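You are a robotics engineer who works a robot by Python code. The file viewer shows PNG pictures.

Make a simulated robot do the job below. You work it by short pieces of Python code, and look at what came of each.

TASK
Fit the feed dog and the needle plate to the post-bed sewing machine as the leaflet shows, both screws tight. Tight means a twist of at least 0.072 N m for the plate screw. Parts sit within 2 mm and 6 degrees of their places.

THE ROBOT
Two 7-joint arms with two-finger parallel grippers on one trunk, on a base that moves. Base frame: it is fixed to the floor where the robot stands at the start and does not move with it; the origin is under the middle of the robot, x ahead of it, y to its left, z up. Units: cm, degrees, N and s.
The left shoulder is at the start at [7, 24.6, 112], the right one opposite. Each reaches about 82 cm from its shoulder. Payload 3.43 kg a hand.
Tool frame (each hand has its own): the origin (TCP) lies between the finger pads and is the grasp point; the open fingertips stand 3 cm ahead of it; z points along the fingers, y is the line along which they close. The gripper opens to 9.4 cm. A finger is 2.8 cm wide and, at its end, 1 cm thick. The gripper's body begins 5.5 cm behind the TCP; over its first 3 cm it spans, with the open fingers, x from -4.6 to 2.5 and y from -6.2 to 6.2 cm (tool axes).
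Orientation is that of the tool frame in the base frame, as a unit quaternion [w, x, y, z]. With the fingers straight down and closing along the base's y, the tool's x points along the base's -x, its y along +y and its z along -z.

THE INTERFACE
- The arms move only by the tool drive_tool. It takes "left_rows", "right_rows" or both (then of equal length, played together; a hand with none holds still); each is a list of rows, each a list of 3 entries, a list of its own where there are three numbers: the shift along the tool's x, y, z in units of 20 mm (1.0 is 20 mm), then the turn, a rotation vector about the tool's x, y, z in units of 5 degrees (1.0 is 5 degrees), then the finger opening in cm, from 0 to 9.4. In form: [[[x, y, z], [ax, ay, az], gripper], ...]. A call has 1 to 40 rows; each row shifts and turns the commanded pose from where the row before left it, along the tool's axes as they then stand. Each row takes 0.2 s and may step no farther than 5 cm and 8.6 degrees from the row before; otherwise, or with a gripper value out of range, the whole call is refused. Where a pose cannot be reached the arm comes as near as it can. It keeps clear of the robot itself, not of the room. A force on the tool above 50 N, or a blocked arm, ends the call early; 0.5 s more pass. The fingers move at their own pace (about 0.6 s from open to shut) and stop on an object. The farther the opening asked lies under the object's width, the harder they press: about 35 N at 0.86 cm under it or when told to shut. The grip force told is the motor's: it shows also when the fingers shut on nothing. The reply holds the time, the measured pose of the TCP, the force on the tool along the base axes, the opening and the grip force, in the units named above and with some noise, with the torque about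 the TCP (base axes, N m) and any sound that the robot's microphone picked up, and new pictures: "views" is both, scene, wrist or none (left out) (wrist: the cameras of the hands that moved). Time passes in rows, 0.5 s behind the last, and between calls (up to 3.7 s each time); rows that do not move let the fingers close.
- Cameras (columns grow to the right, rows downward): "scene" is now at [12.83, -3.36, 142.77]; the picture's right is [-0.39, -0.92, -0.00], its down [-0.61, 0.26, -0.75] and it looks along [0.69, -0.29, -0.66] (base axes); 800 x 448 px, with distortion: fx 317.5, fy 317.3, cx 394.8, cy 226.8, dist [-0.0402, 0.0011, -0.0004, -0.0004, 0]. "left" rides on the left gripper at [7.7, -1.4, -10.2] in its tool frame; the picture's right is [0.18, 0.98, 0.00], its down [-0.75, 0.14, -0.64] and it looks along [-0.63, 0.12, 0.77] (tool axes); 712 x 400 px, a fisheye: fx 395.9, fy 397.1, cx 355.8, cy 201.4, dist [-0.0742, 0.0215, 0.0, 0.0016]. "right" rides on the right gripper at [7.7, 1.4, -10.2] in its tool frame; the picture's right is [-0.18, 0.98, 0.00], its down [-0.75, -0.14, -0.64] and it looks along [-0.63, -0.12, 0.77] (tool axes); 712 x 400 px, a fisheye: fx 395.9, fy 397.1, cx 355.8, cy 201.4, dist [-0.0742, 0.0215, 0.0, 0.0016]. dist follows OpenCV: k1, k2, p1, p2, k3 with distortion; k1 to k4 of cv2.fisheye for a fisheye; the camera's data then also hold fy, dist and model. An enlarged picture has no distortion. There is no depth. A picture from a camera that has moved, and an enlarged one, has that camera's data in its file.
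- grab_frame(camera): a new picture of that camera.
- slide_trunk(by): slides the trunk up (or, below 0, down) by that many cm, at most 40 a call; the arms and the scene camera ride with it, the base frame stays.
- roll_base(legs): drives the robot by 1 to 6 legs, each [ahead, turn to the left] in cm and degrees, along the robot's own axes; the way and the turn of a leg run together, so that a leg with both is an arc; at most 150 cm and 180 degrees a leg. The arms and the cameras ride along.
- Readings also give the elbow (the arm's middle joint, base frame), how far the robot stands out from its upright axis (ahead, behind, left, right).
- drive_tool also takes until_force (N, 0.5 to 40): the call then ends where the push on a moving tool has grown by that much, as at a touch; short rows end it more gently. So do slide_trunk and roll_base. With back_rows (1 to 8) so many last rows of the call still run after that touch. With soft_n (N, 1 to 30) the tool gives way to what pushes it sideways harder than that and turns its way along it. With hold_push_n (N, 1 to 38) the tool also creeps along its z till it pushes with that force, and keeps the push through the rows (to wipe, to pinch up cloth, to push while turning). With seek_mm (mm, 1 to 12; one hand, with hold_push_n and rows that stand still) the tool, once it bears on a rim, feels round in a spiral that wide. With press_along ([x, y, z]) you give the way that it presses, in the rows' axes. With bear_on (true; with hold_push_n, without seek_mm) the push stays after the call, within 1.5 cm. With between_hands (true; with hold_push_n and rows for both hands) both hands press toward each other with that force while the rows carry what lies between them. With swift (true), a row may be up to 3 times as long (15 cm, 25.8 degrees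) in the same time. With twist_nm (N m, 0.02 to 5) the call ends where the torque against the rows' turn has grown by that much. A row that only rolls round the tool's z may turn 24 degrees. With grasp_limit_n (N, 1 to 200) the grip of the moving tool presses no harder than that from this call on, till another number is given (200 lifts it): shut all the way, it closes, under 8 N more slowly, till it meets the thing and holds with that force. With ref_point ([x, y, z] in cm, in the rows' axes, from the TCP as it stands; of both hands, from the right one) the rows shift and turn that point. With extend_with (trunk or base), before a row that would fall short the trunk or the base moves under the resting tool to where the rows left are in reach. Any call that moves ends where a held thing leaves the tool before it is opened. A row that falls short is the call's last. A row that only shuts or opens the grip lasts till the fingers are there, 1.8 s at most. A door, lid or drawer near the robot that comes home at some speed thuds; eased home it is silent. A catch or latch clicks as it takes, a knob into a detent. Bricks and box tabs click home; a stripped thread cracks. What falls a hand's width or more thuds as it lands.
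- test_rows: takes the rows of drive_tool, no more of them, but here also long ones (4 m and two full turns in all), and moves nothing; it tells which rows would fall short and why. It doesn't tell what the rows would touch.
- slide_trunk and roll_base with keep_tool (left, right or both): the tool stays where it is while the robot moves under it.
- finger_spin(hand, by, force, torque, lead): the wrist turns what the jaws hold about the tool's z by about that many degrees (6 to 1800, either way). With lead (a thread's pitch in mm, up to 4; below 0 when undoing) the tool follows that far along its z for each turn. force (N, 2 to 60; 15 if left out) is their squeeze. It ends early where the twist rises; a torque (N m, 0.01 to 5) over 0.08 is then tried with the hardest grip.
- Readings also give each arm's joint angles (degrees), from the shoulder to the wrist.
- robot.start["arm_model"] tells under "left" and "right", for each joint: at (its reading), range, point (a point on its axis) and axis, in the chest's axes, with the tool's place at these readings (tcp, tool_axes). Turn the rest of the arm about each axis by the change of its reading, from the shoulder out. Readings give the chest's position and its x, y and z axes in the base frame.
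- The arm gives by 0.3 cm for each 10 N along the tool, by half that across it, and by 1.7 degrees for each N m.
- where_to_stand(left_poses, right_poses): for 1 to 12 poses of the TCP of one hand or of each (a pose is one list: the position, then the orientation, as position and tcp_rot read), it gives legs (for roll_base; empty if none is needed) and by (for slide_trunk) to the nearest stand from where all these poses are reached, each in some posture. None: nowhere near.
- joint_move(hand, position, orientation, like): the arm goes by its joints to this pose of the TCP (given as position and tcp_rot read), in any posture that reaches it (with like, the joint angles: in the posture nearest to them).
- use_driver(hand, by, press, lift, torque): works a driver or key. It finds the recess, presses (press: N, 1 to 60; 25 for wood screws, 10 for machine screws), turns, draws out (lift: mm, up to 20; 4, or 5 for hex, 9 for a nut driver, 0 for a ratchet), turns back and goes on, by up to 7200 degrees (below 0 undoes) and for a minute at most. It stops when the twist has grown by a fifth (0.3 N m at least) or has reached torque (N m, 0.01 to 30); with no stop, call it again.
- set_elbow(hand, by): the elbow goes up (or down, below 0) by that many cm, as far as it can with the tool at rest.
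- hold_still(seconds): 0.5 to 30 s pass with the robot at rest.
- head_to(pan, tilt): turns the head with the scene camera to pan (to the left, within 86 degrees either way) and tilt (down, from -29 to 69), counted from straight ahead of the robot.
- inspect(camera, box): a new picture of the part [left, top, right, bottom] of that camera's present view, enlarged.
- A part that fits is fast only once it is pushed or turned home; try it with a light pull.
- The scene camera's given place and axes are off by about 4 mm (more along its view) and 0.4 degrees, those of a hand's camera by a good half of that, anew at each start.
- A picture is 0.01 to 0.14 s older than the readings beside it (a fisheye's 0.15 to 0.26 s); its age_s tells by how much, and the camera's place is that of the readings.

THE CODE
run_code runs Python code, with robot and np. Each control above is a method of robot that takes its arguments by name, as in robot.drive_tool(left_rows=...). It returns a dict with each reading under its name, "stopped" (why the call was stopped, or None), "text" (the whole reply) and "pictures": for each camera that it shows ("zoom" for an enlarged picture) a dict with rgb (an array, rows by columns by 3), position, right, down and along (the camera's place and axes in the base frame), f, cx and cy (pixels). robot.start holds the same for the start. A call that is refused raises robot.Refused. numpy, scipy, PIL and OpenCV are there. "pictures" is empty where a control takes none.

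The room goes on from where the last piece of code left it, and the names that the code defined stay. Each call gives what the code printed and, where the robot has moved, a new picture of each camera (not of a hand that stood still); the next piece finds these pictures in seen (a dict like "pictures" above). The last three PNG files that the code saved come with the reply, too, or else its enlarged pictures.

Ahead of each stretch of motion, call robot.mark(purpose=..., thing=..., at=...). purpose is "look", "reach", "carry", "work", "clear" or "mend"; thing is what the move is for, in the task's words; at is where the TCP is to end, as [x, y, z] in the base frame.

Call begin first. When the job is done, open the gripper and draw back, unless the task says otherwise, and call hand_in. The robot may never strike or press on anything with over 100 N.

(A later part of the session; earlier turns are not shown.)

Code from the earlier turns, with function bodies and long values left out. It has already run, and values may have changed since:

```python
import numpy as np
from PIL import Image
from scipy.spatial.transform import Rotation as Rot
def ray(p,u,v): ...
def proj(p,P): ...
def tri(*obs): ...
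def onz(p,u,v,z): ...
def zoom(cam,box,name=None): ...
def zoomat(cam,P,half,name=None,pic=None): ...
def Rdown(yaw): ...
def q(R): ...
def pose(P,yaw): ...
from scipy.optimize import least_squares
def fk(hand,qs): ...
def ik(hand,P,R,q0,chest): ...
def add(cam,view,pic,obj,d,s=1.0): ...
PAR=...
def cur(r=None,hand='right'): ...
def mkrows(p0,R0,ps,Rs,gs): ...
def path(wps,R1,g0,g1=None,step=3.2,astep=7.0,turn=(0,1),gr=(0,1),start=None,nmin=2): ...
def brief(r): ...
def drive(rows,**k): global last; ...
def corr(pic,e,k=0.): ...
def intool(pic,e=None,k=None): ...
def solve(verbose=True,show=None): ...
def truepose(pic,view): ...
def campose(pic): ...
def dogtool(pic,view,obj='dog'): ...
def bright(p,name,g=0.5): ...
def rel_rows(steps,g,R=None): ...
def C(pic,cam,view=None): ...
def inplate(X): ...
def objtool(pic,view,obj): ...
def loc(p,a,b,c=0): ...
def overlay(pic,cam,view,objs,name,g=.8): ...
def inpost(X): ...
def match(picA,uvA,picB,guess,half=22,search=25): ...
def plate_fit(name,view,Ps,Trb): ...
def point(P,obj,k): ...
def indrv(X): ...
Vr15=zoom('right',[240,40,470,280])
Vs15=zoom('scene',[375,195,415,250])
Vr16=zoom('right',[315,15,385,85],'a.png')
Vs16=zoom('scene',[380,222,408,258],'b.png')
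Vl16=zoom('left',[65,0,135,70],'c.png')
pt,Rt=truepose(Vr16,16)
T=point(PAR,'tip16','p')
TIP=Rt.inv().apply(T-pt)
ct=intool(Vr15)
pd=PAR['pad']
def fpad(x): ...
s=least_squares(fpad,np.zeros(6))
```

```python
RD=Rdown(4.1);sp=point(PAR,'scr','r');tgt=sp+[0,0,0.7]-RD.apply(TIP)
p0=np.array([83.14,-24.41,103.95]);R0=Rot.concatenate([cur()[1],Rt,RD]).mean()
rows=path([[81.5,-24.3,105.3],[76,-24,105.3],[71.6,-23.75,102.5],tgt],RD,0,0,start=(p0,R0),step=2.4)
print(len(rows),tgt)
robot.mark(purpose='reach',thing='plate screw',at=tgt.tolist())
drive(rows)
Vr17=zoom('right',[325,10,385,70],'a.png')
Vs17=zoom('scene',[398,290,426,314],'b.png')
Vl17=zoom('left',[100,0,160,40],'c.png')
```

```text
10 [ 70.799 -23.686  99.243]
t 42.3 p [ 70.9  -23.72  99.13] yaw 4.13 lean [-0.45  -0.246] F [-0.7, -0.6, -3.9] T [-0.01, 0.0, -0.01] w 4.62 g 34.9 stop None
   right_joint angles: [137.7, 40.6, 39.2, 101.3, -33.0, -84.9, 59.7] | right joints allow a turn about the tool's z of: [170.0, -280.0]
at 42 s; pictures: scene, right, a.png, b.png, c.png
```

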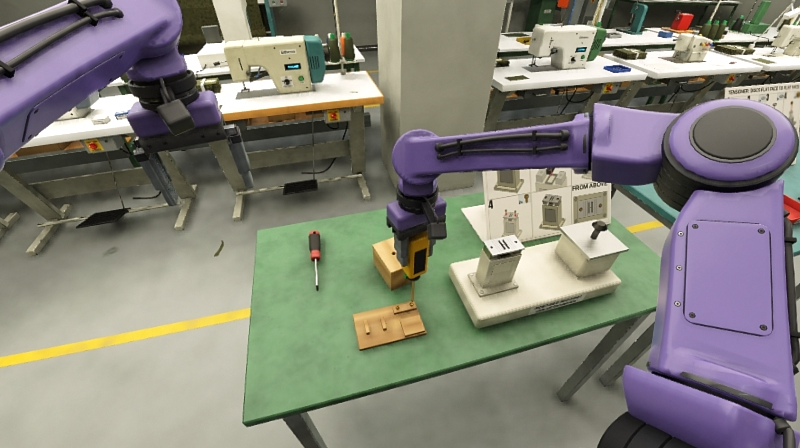

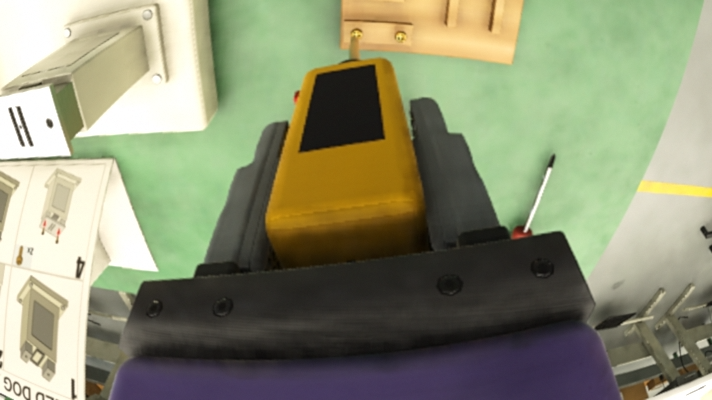

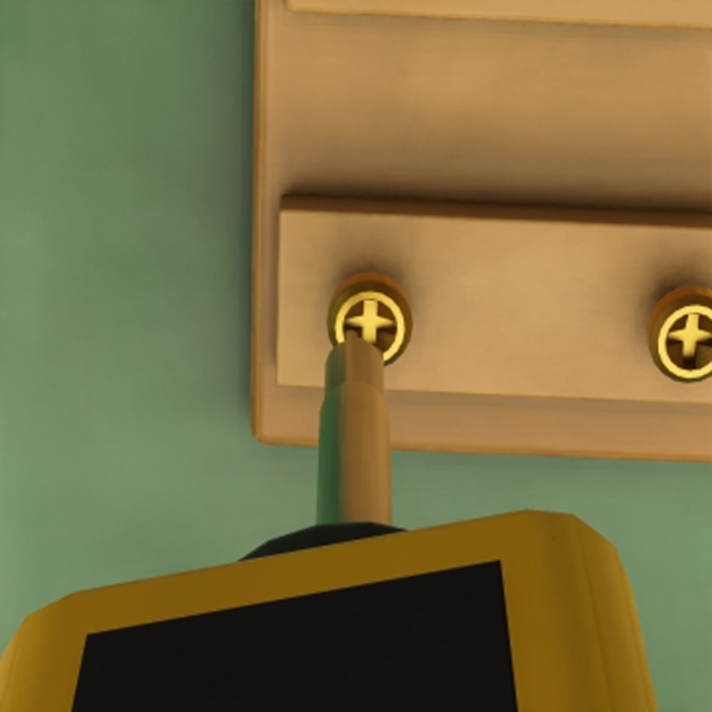

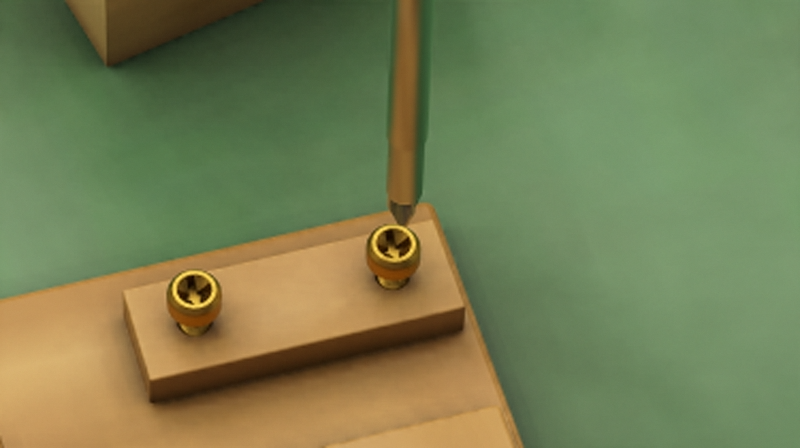

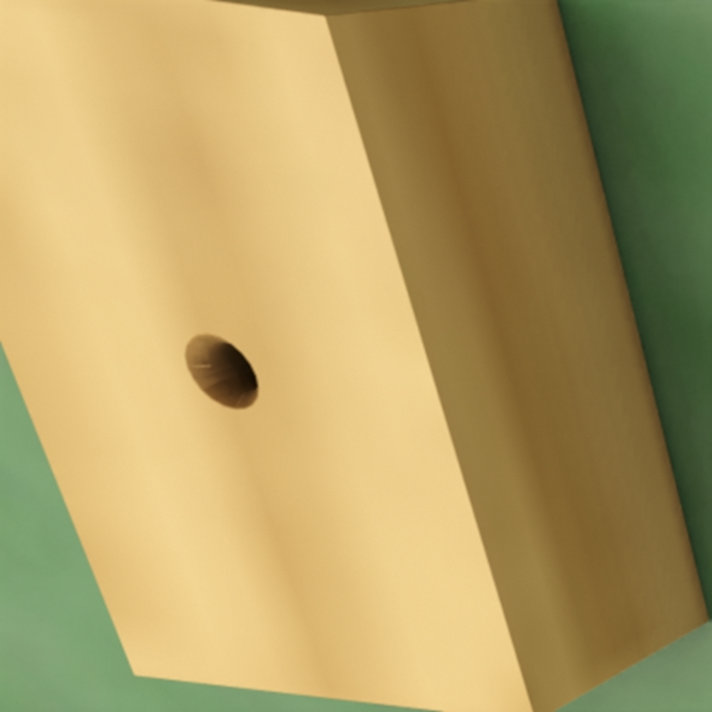

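```python
def offset(target,*views):
    # views: (pic,cam,target_uv,tip_uv); each camera is shifted so that it sees the target where it is
    A=[];b=[]
    for pic,cam,uvt,uvp in views:
        c=C(pic,cam);u0=proj(c,target)[0]
        J=np.stack([(proj(c,target+e*0.1)[0]-u0)/0.1 for e in np.eye(3)],1)
        A.append(J);b+=list(np.array(uvp,float)-uvt);print(cam,'target predicted',u0,'seen',uvt)
    A=np.vstack(A);x,*_=np.linalg.lstsq(A,np.array(b),rcond=None);print('offset',x,'res',A@x-b);return x
tipuv=proj(intool(Vr17),TIP)[0];print(tipuv)
o=offset(sp,(Vr17,'right',(370,327),(352,331)),(Vs17,'scene',(394,243),(403,226)))
```

```text
[352.418 334.709]
right target predicted [358.921 333.028] seen (370, 327)
scene target predicted [393.854 242.811] seen (394, 243)
offset [-0.103 -0.158  0.489] res [1.795 1.212 3.295 1.116]
at 42 s; pictures: none, as the robot has not moved
```

```python
def tiprow(dtip,dlean=(0,0)):
    # move tip by dtip (base), while changing the lean of z by dlean (deg, base x,y)
    R=cur()[1];w=np.radians([dlean[1],-dlean[0],0.])
    dp=np.array(dtip,float)-np.cross(w,R.apply(TIP))
    return [(R.inv().apply(dp)/2).tolist(),(np.degrees(R.inv().apply(w))/5).tolist(),0.0]
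print(np.cross(np.radians([0,-1,0]),[0,0,-18.36]))
drive([tiprow([0.10,0.16,0.05],(0.25,0.15))])
Vr18=zoom('right',[325,10,385,70],'a.png')
Vs18=zoom('scene',[398,290,426,314],'b.png')
```

```text
[0.32 0.   0.  ]
t 42.9 p [ 70.71 -23.64  99.18] yaw 4.13 lean [0.34  0.127] F [-0.2, -0.1, -3.2] T [0.0, 0.02, 0.01] w 4.62 g 34.5 stop None
   right_joint angles: [138.0, 41.0, 39.2, 102.0, -33.6, -84.1, 59.8] | right joints allow a turn about the tool's z of: [170.0, -280.0]
at 43 s; pictures: scene, a.png, b.png
```

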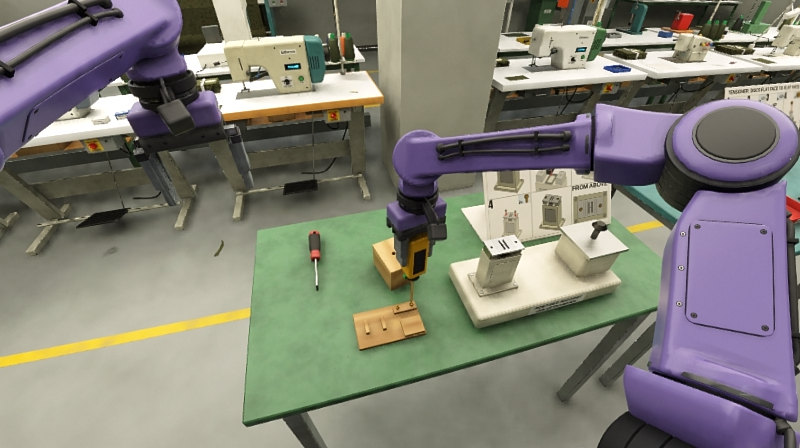

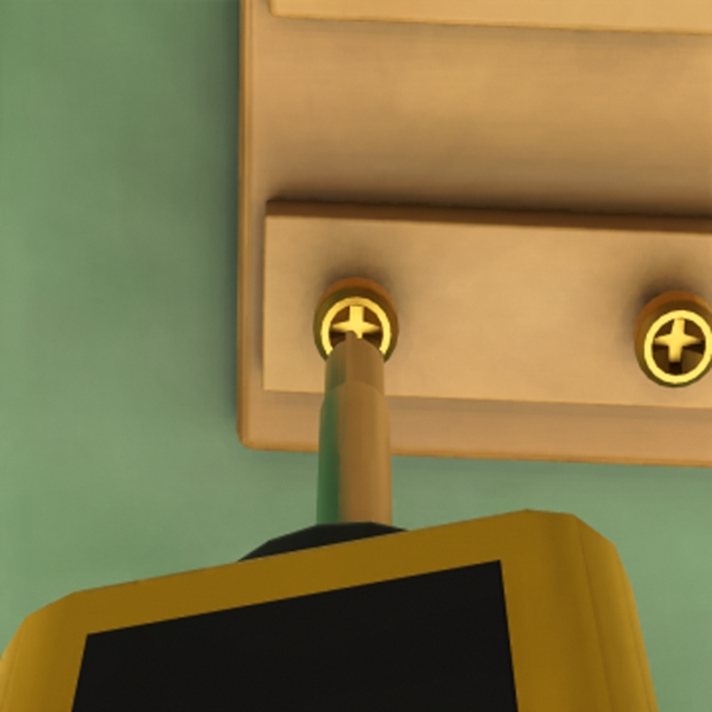

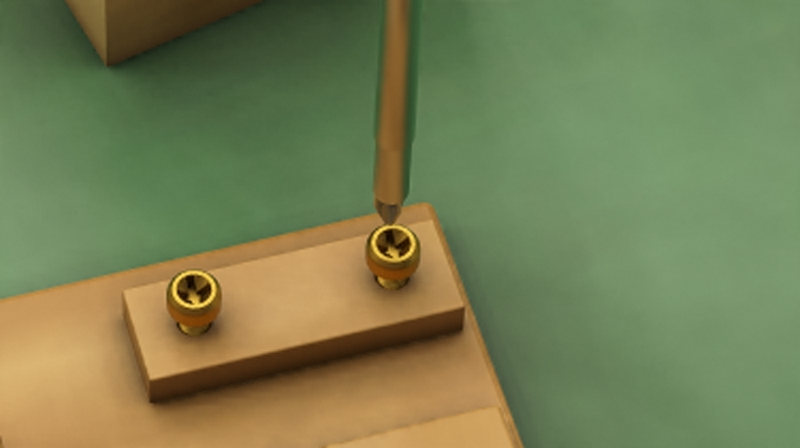

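```python
o=offset(sp,(Vr18,'right',(356,333),(352,333)),(Vs18,'scene',(393,243),(389,225)))
if np.linalg.norm(o[:2])<0.2:
    robot.mark(purpose='work',thing='plate screw',at=[70.8,-23.7,100.5])
    try:
        last=robot.use_driver(hand='right',by=360,press=6,lift=20);brief(last)
    except robot.Refused as e: print('refused',e)
    Vr19=zoom('right',[325,5,385,65],'a.png')
    Vs19=zoom('scene',[398,286,426,314],'b.png')
```

```text
right target predicted [356.982 317.967] seen (356, 333)
scene target predicted [393.491 242.575] seen (393, 243)
offset [-0.151  0.021  0.632] res [4.384 3.054 8.067 2.903]
t 126.8 p [ 70.82 -23.94  98.36] yaw 4.13 lean [-0.589  0.438] F [-0.1, 0.8, -4.0] T [0.0, 0.02, -0.06] w 4.62 g 34.8 stop the bit has found no recess
   right_joint angles: [139.7, 38.2, 34.5, 101.3, -30.9, -80.5, 55.5] | turned: 0.0 | stopped: the bit has found no recess
at 127 s; pictures: scene, right, a.png, b.png
```

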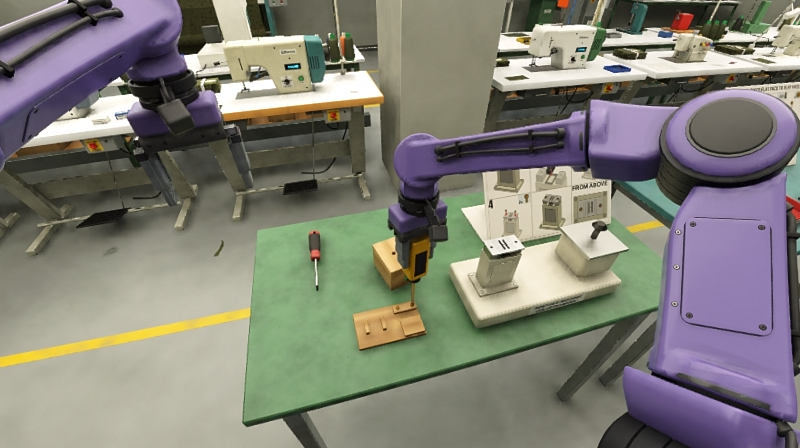

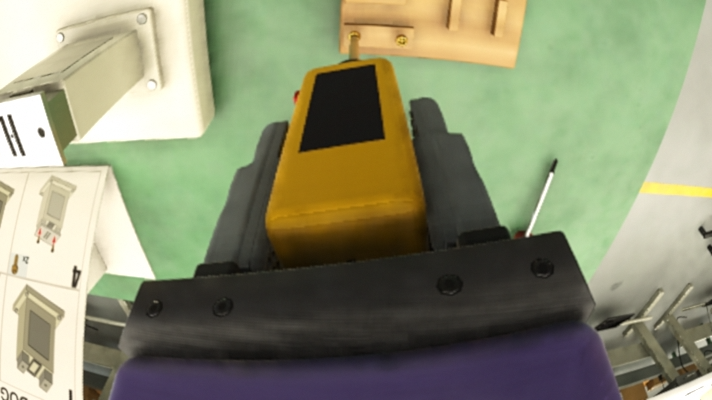

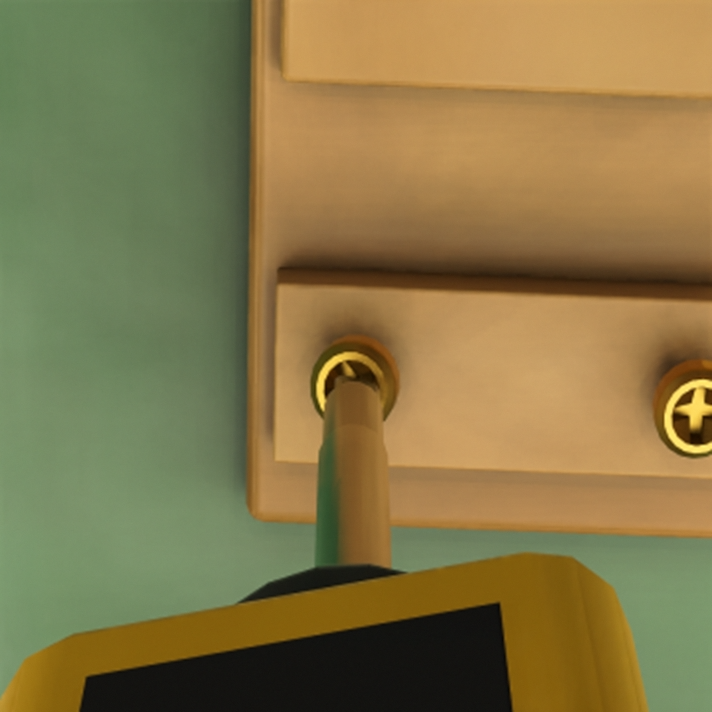

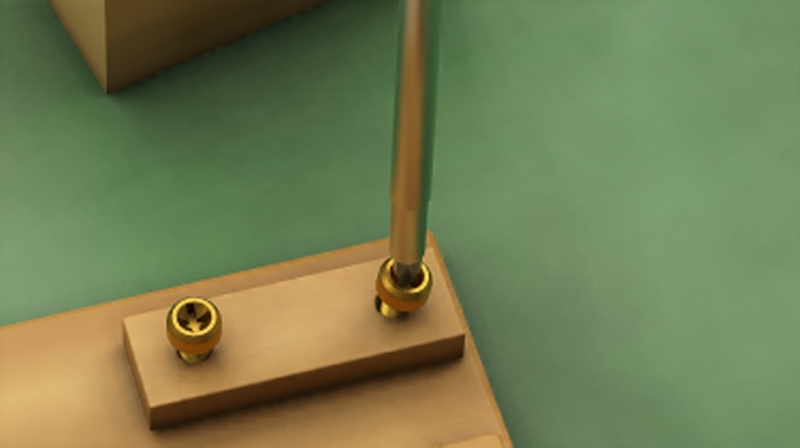

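```python
print(last['text'])
Vs19b=zoom('scene',[405,298,421,311]);
im=Image.fromarray(Vs19b['rgb']);print(Vs19b['f'],im.size)
u,v=proj(C(Vs19b,'scene'),sp)[0];im.crop((int(u-100),int(v-90),int(u+100),int(v+90))).resize((900,810),Image.LANCZOS).save('a.png')
Vl19=zoom('left',[95,0,160,30]);print(proj(C(Vl19,'left',16),sp));Image.fromarray(Vl19['rgb']).save('b.png')
Vr19b=zoom('right',[343,25,367,49]);u,v=proj(C(Vr19b,'right'),sp)[0];Image.fromarray(Vr19b['rgb']).crop((int(u-110),int(v-110),int(u+110),int(v+110))).resize((880,880),Image.LANCZOS).save('c.png')
```

```text
t: 126.8
left_position: [78.57, 6.26, 118.54]
left_tcp_rot: [0.0, -0.001, 1.0, -0.001]
left_contact_force: [-0.4, -0.2, -0.5]
left_ft_torque: [0.0, -0.01, -0.01]
left_width: 9.41
left_grip_force: 0.1
left_joint angles: [137.0, -6.3, 31.4, 42.6, 23.5, -118.9, 66.0]
left_elbow: [48.42, 19.84, 131.12]
right_position: [70.82, -23.94, 98.36]
right_tcp_rot: [-0.005, -0.036, 0.999, 0.004]
right_contact_force: [-0.1, 0.8, -4.0]
right_ft_torque: [0.0, 0.02, -0.06]
right_width: 4.62
right_grip_force: 34.8
right_joint angles: [139.7, 38.2, 34.5, 101.3, -30.9, -80.5, 55.5]
right_elbow: [44.53, -41.22, 128.31]
trunk travel left (down, up): [-69.9, 14.1]
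robot x, y, heading: [19.89, -0.1, -0.1]
stands out: [64.2, 27.2, 30.9, 49.2]
chest position: [19.99, -0.07, 111.8]
chest axes: [[1.0, 0.0, -0.0005], [0.0, 1.0, 0.0003], [0.0005, -0.0003, 1.0]]
head pan, tilt: [-23.2, 41.5]
turned: 0.0
stopped: the bit has found no recess
4457.5 (800, 448)
[[ 252.625 -484.818]]
at 127 s; pictures: a.png, b.png, c.png
```

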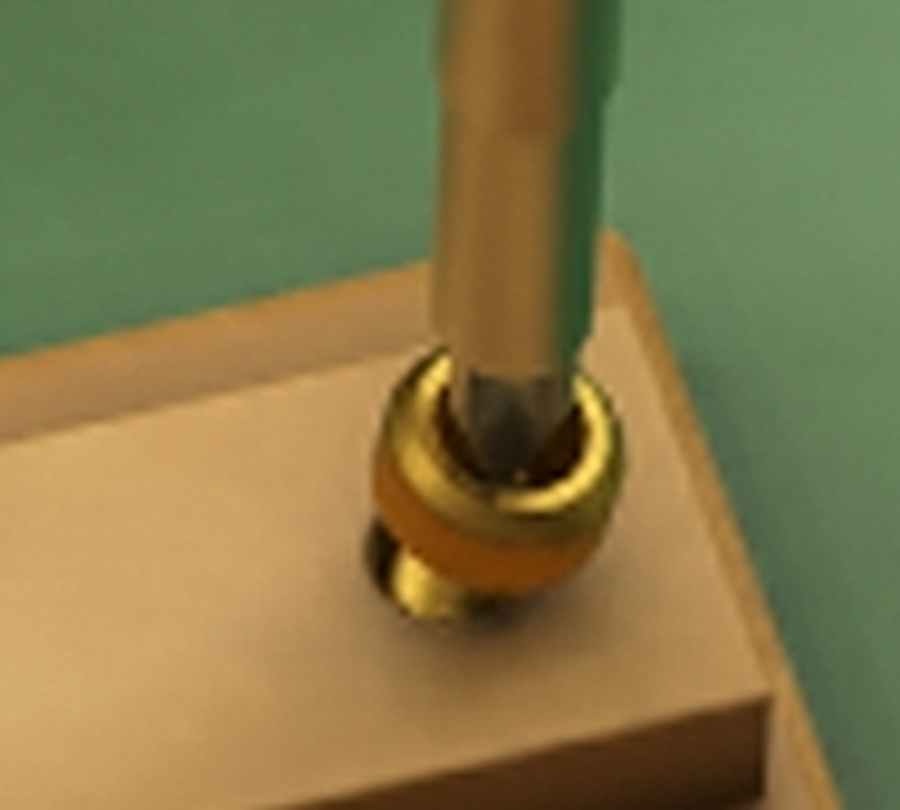

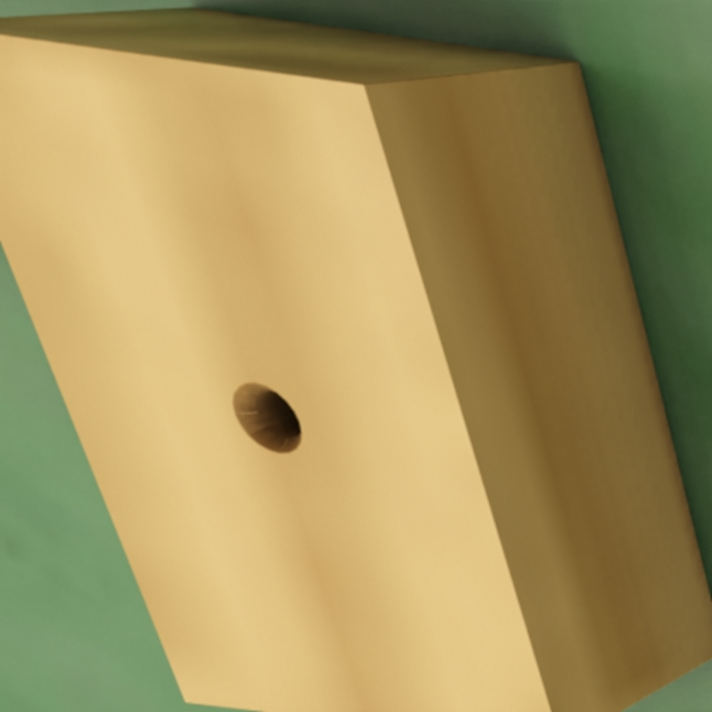

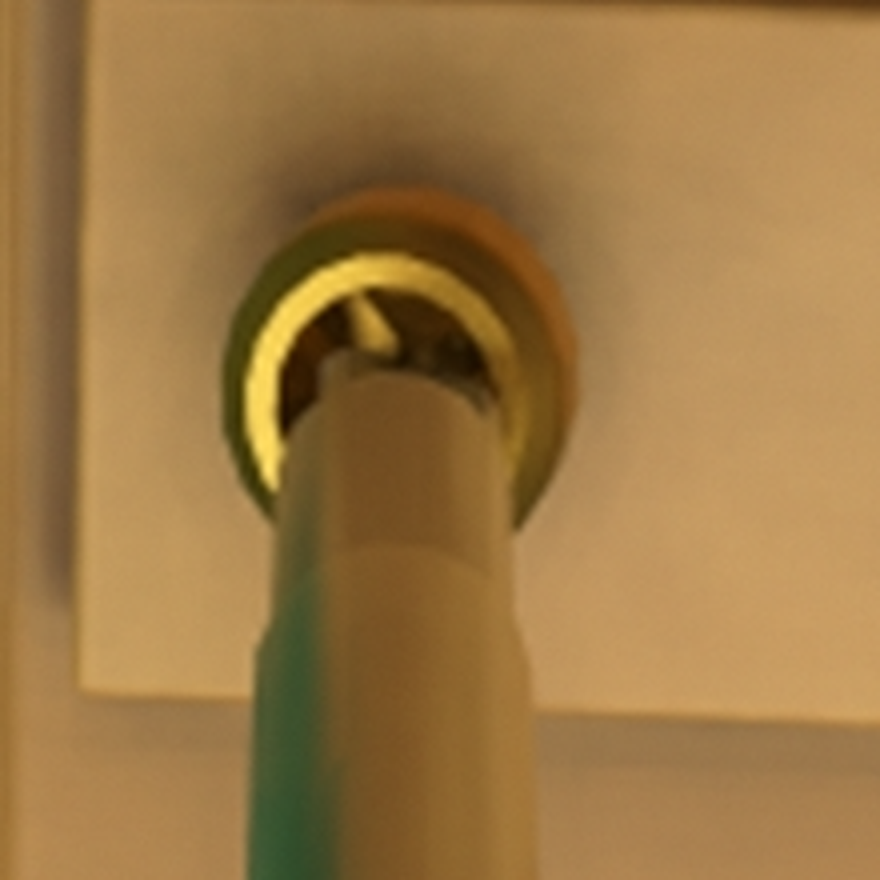

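```python
spl=point(PAR,'scr','l');sp=point(PAR,'scr','r')
c=C(Vs19,'scene');print('left screw',proj(c,spl),'seen (195,317)', 'right',proj(c,sp))
print('head now',onz(c,405,274,sp[2])-sp)
c=C(Vr19,'right');print(proj(c,spl),proj(c,sp),'seen l (700,416) r (350,387)')
# true tip in the tool: from scene and left cameras only
X,e=tri((C(Vs16,'scene',16),396,366),(C(Vl16,'left',16),481,349));pt,Rt=truepose(Vr16,16);print(Rt.inv().apply(X-pt),e)
im=Image.new('RGB',(1200,900))
for i,(p,(u,v)) in enumerate(((Vs17,(400,200)),(Vs18,(392,200)),(Vs19,(405,227)))):
    im.paste(Image.fromarray(p['rgb']).crop((u-40,v-80,u+40,v+100)).resize((400,900),Image.LANCZOS),(400*i,0))
im.save('a.png')
```

```text
left screw [[195.2   316.644]] seen (195,317) right [[394.027 270.406]]
head now [-0.136 -0.135  0.   ]
[[695.977 410.649]] [[365.331 398.459]] seen l (700,416) r (350,387)
[-0.064 -0.04  18.384] [0.017, 0.017]
at 127 s; pictures: a.png
```

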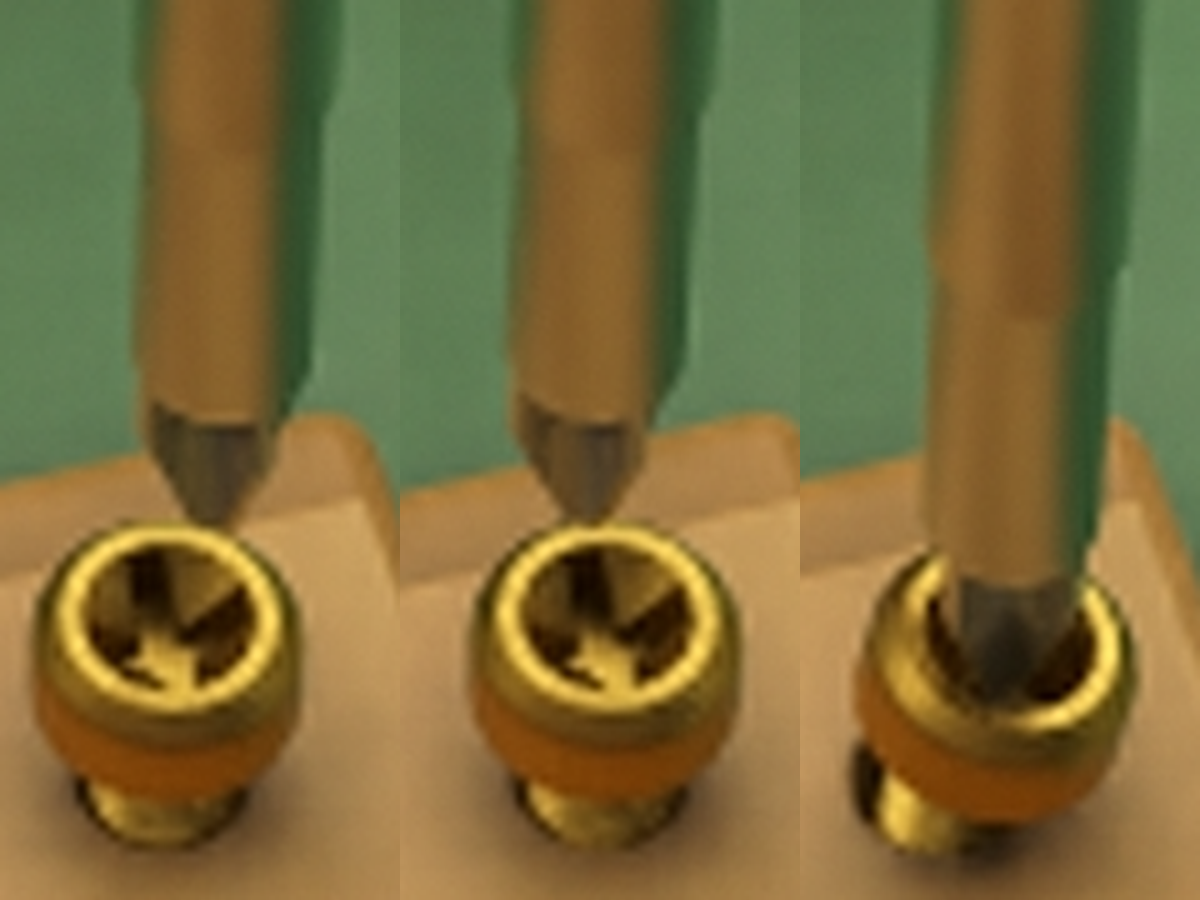

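```python
robot.mark(purpose='mend',thing='plate screw',at=[70.8,-23.7,98.25])
row=tiprow([0.12,0.12,0.0],(0.3,-0.25));half=[[a/2 for a in row[0]],[a/2 for a in row[1]],0.0];Z0=[[0,0,0],[0,0,0],0.0]
drive([half,half,Z0,Z0,Z0],hold_push_n=5)
def views(tag=None,box=[398,286,426,314],P=None):
    P=sp if P is None else P
    a=zoom('scene',box);b=zoom('right',[343,20,367,44])
    im=Image.new('RGB',(1400,900))
    u,v=proj(C(a,'scene'),P)[0];im.paste(Image.fromarray(a['rgb']).crop((int(u)-70,int(v)-110,int(u)+70,int(v)+70)).resize((700,900),Image.LANCZOS),(0,0))
    u2,v2=proj(intool(b),TIP)[0];im.paste(Image.fromarray(b['rgb']).crop((int(u2)-70,int(v2)-110,int(u2)+70,int(v2)+70)).resize((700,900),Image.LANCZOS),(700,0))
    im.save('a.png');print('crop origins',(int(u)-70,int(v)-110),(int(u2)-70,int(v2)-110),'target',u,v,'tip',u2,v2)
    return a,b
Vs20,Vr20=views()
```

```text
t 128.0 p [ 70.84 -23.74  98.37] yaw 4.13 lean [-0.012  0.344] F [0.3, 0.5, 2.3] T [0.04, 0.02, 0.03] w 4.62 g 34.8 stop None
   right_mean force: [0.43, 0.05, 3.07] | right_joint angles: [139.8, 38.0, 34.4, 101.7, -31.5, -79.7, 55.8] | right joints allow a turn about the tool's z of: [170.0, -280.0]
crop origins (323, 159) (282, 282) target 393.8508477537167 269.605175482807 tip 352.4178544726001 392.3087735304664
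at 129 s; pictures: scene, a.png
```

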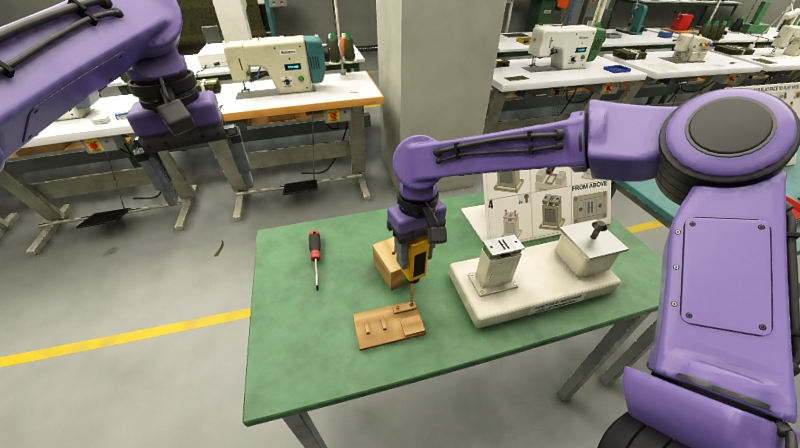

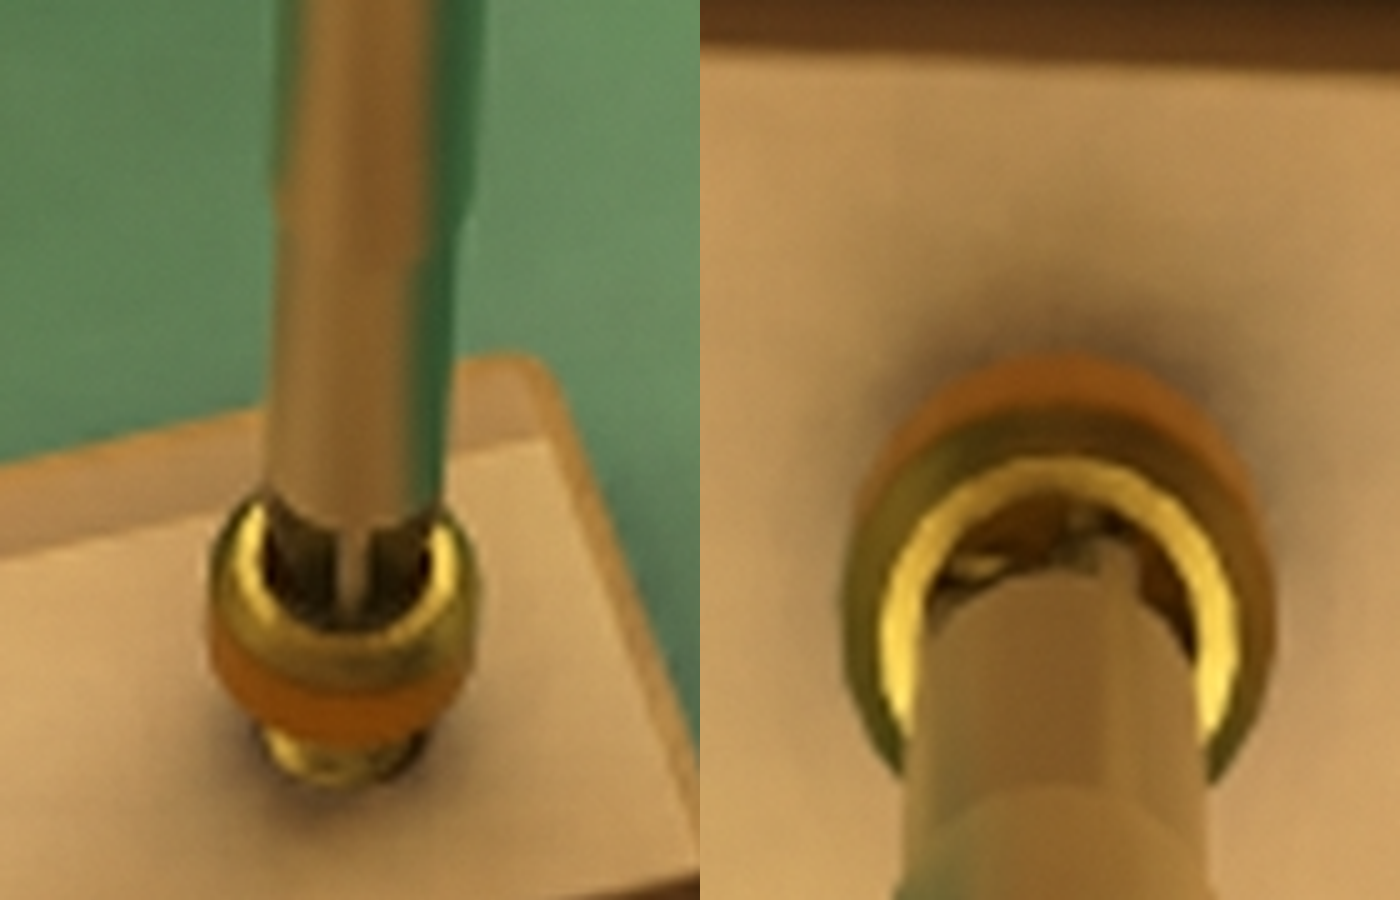

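```python
robot.mark(purpose='carry',thing='plate screw',at=[70.8,-23.7,99.0])
drive(rel_rows([[0,0,.2],[0,0,.25],[0,0,.2]],0))
Vs21,Vr21=views()
```

```text
t 130.4 p [ 70.82 -23.91  98.68] yaw 4.13 lean [-0.012  0.344] F [-0.4, -0.1, -2.1] T [-0.03, 0.0, -0.01] w 4.62 g 34.7 stop None
   right_joint angles: [140.4, 37.9, 34.4, 101.6, -30.9, -80.2, 55.8] | right joints allow a turn about the tool's z of: [170.0, -280.0]
crop origins (324, 160) (282, 282) target 394.1723675378552 270.39561170667776 tip 352.4178544726001 392.3087735304664
at 130 s; pictures: scene, right, a.png
```

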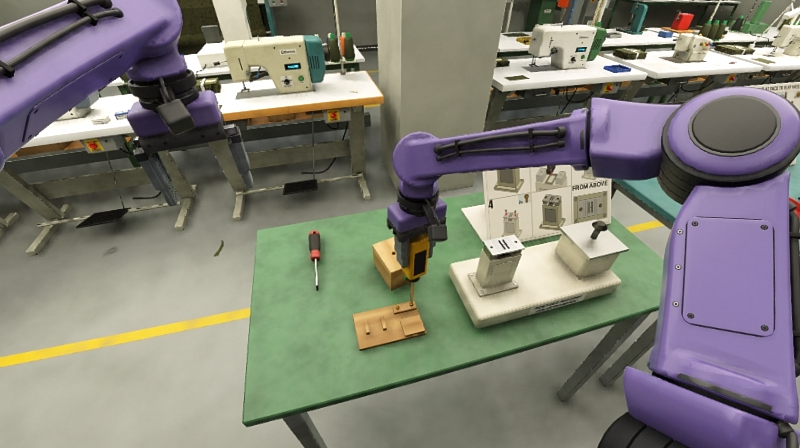

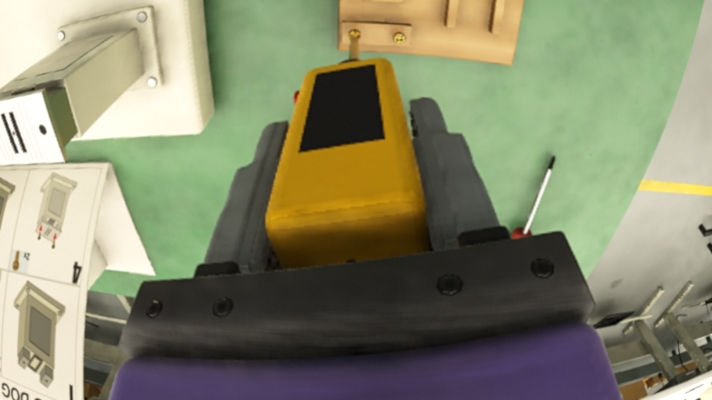

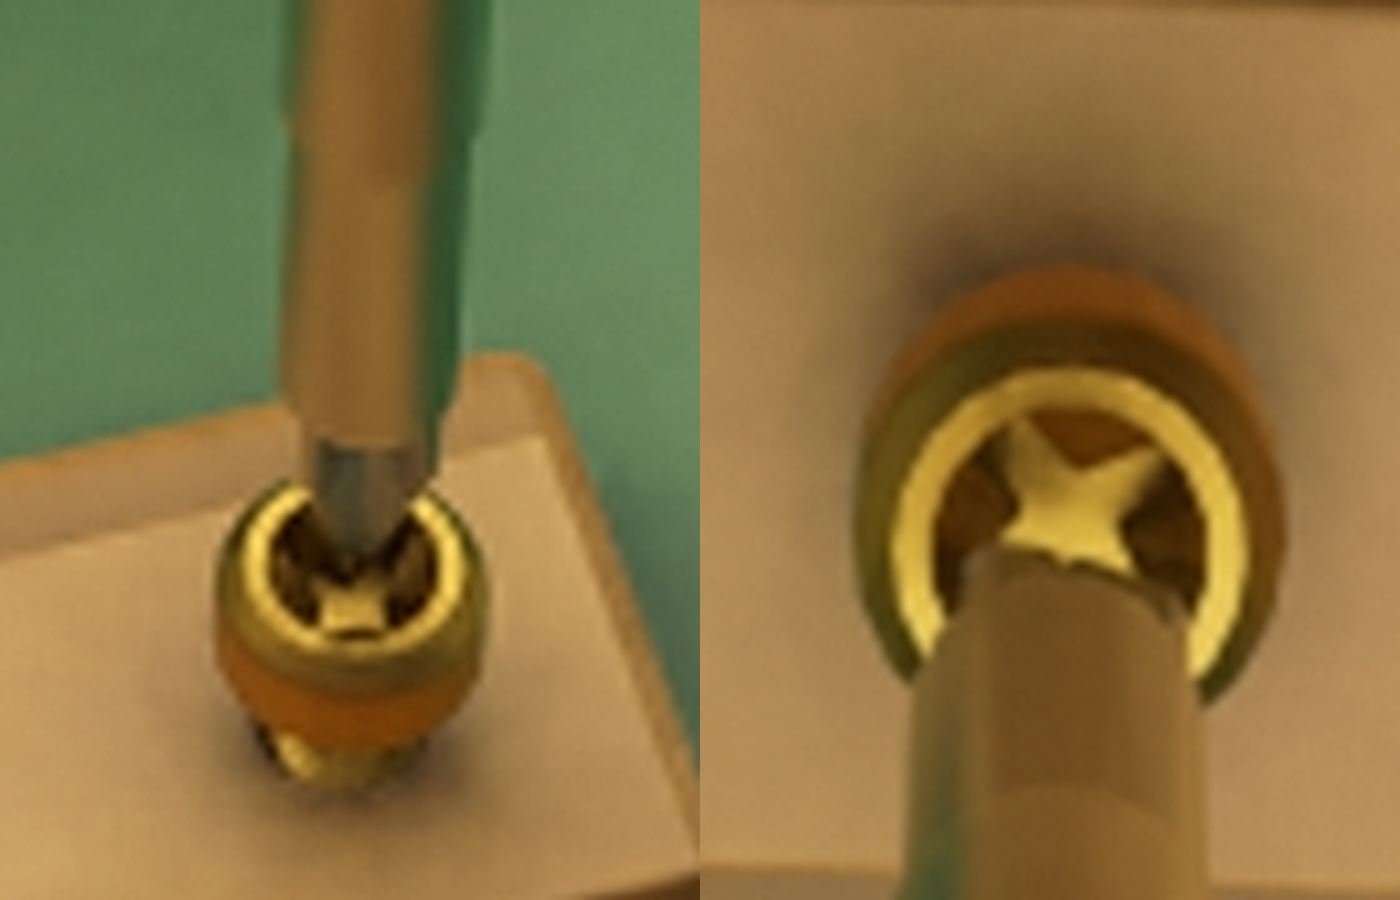

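```python
robot.mark(purpose='mend',thing='plate screw',at=[70.8,-23.7,98.3])
drive(rel_rows([[0,0.03,-.1]]+[[0,0,-.06]]*9,0),until_force=2.2)
Vs22,Vr22=views()
```

```text
t 132.9 p [ 70.74 -23.78  98.31] yaw 4.01 lean [-0.241  0.336] F [-0.7, -0.3, -1.8] T [0.01, 0.03, -0.01] w 4.62 g 35.2 stop stopped in row 10 (right hand): the force on the tool changed by as much as was asked; the commanded pose now lies on the row's line, as far along as the tool got
   right_joint angles: [140.0, 37.9, 34.2, 101.7, -31.3, -79.6, 55.6] | right joints allow a turn about the tool's z of: [170.0, -280.0] | stopped in row 10 (right hand): the force on the tool changed by as much as was asked; the commanded pose now lies on the row's line, as far along as the tool got
crop origins (323, 160) (282, 282) target 393.89701565011 270.3734118396835 tip 352.4178544726001 392.3087735304664
at 133 s; pictures: scene, right, a.png
```

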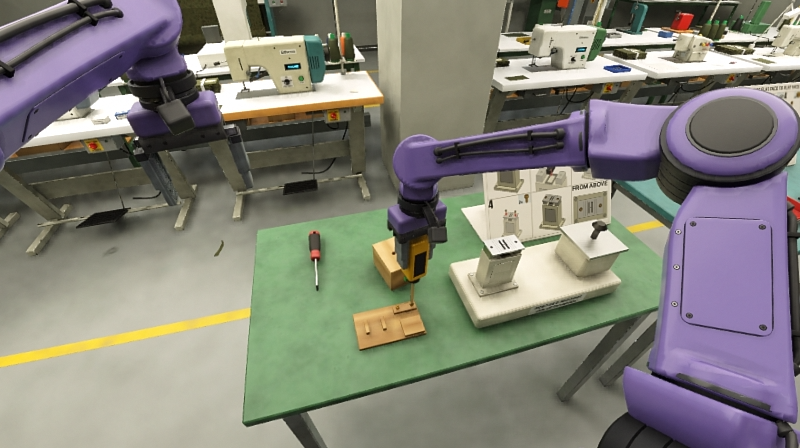

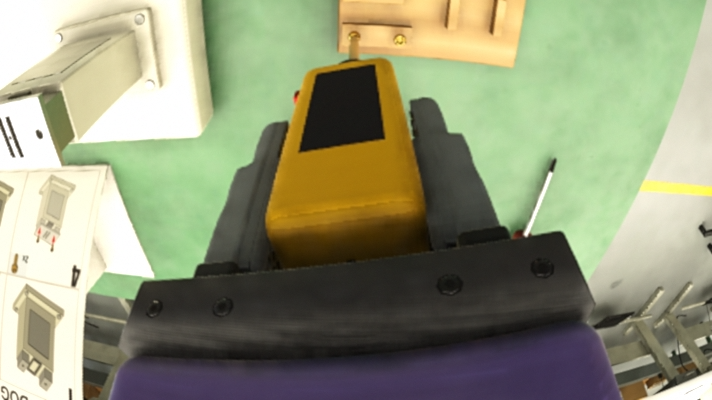

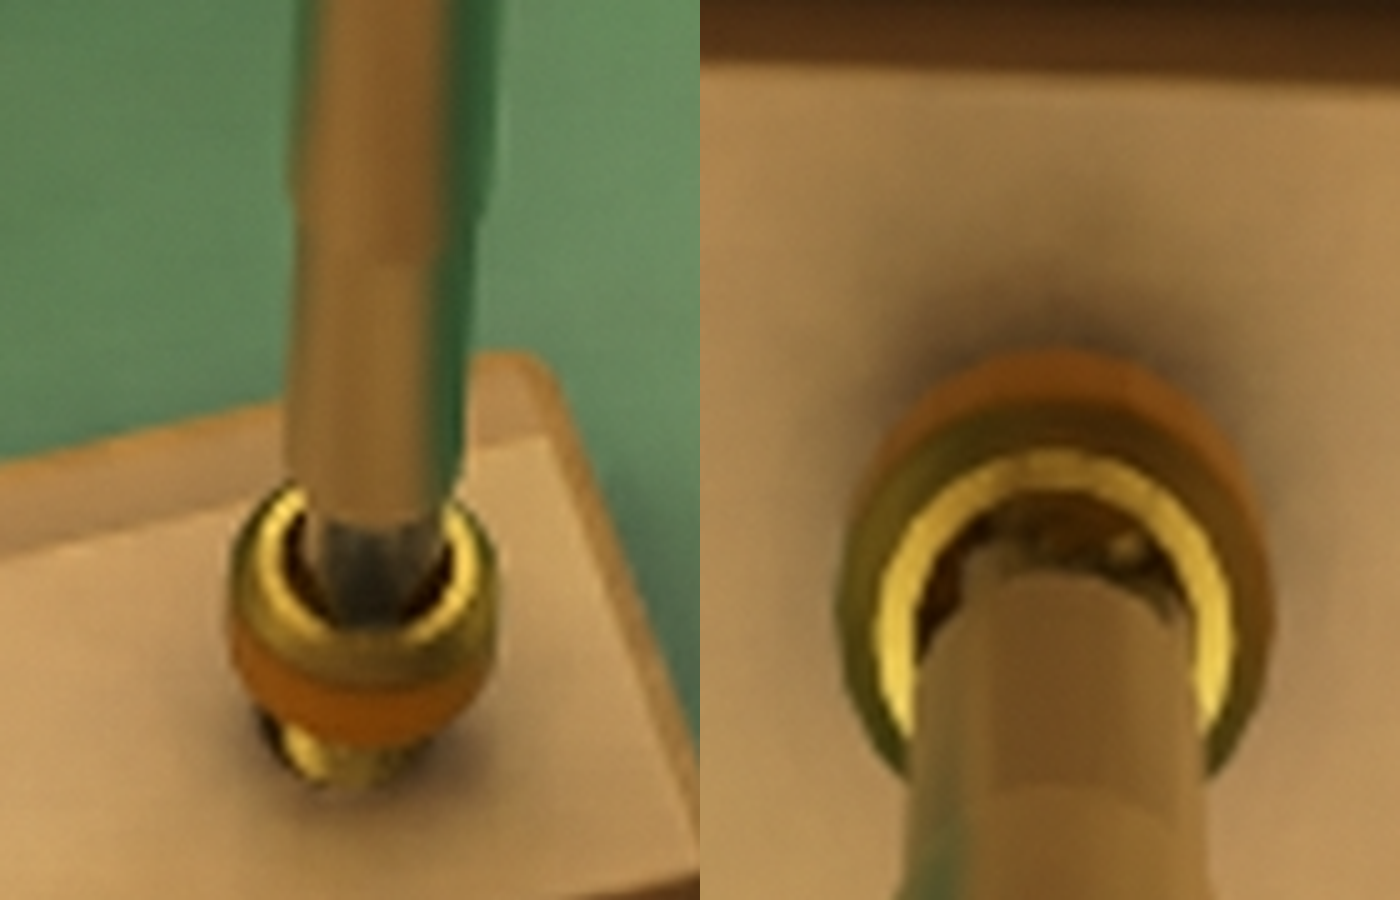

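```python
drive(rel_rows([[0,0,.05],[0,0,.07],[0,0,.1],[0,0,.12],[0,0,.14],[0,0,.14]],0))
Vs23,Vr23=views()
```

```text
t 134.6 p [ 70.71 -23.74  99.  ] yaw 4.13 lean [-0.123  0.225] F [0.4, 0.1, -3.5] T [0.0, 0.03, 0.02] w 4.62 g 35.0 stop None
   right_joint angles: [140.7, 37.7, 34.2, 101.5, -30.4, -80.4, 55.7] | right joints allow a turn about the tool's z of: [170.0, -280.0]
crop origins (323, 160) (282, 282) target 393.9331655947283 270.08513349829286 tip 352.4178544726001 392.3087735304664
at 135 s; pictures: scene, right, a.png
```

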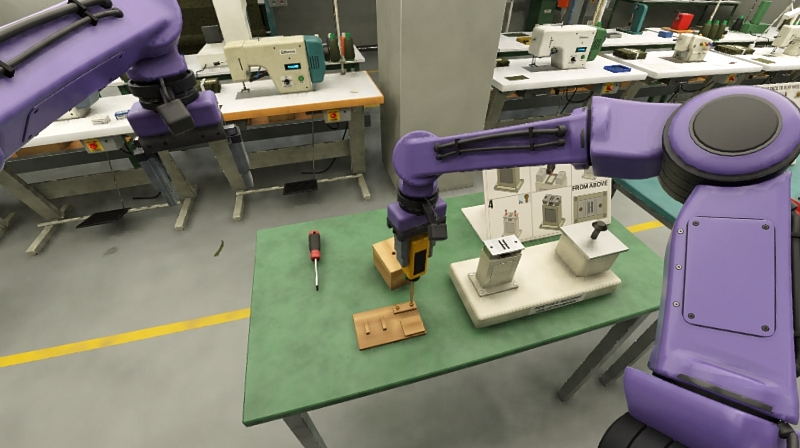

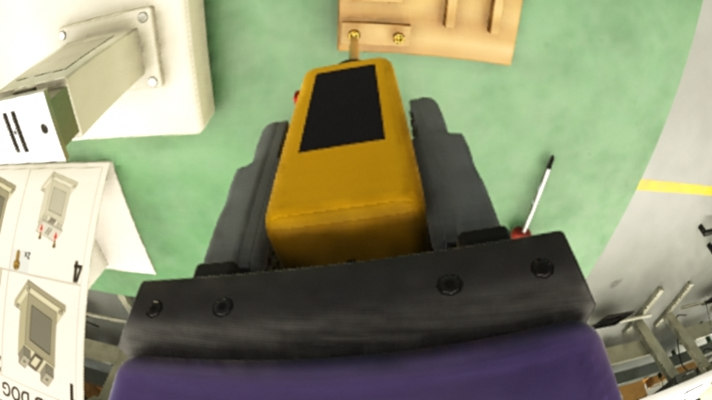

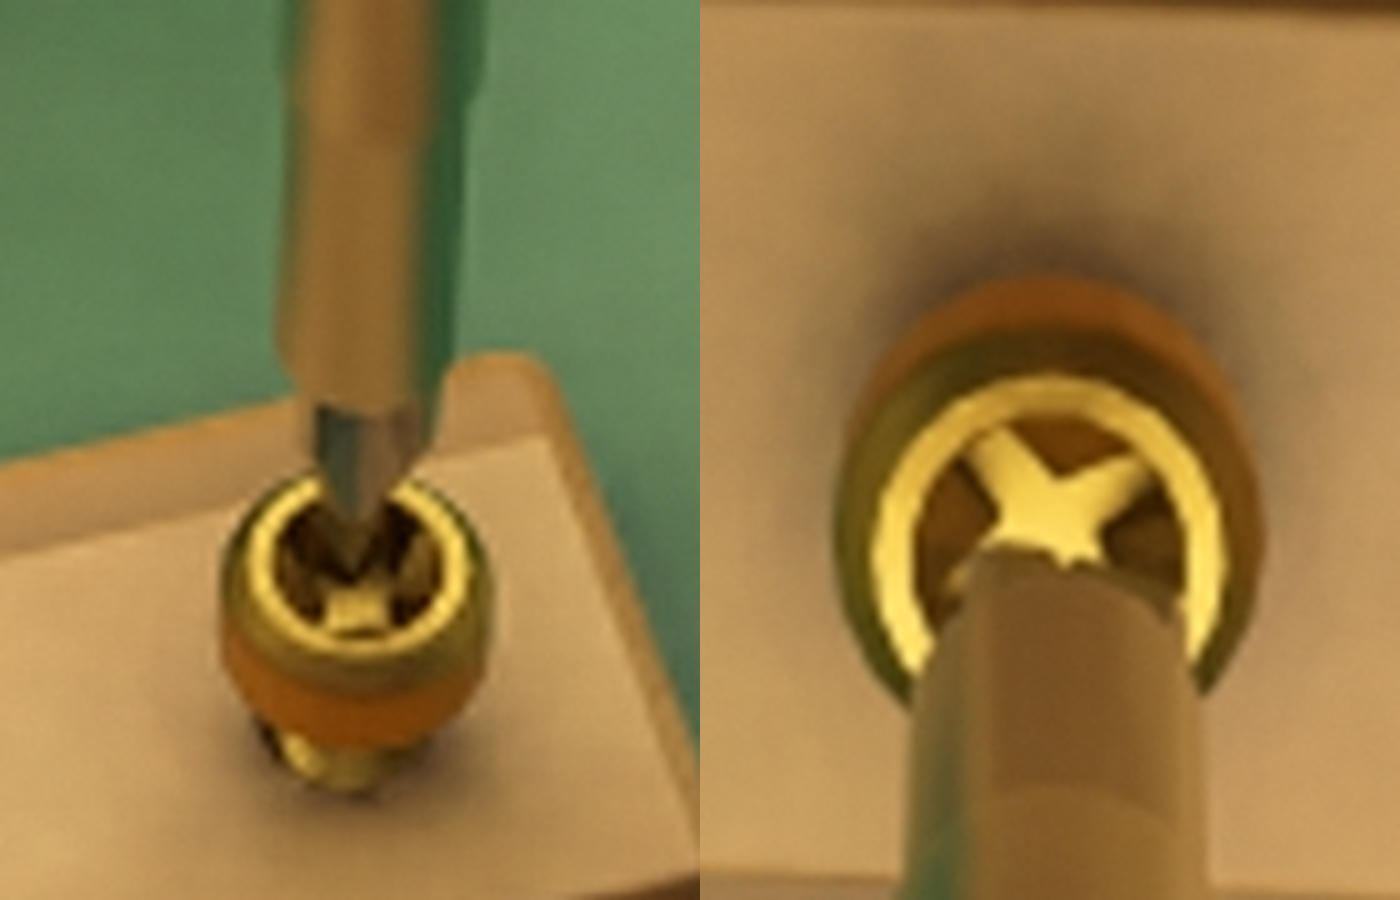

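```python
TIP=np.array([-0.05,-0.04,18.37]);hole=point(PAR,'drv','b')
tgt=hole+[0,0,0.6]-RD.apply(TIP)
p0=np.array([70.75,-23.76,98.95]);R0=Rot.concatenate([cur()[1],RD]).mean()
rows=path([[71.3,-23.8,102.5],[76,-24.05,105.4],[81.5,-24.35,105.4],tgt],RD,0,0,start=(p0,R0),step=2.4)
print(len(rows),tgt)
robot.mark(purpose='mend',thing='electric driver',at=[83.05,-24.43,96.9])
drive(rows)
Vr24=zoom('right',[315,15,385,85],'a.png')
Vs24=zoom('scene',[380,222,408,258],'b.png')
Vl24=zoom('left',[65,0,135,70],'c.png')
```

```text
10 [ 82.997 -24.39  103.919]
t 137.2 p [ 83.1  -24.51 103.93] yaw 4.13 lean [-0.123  0.225] F [0.5, -0.1, -3.7] T [0.01, -0.03, 0.04] w 4.62 g 35.1 stop None
   right_joint angles: [125.4, 21.5, 39.1, 59.7, -13.6, -97.1, 44.4] | right joints allow a turn about the tool's z of: [150.0, -260.0]
at 137 s; pictures: scene, right, a.png, b.png, c.png
```

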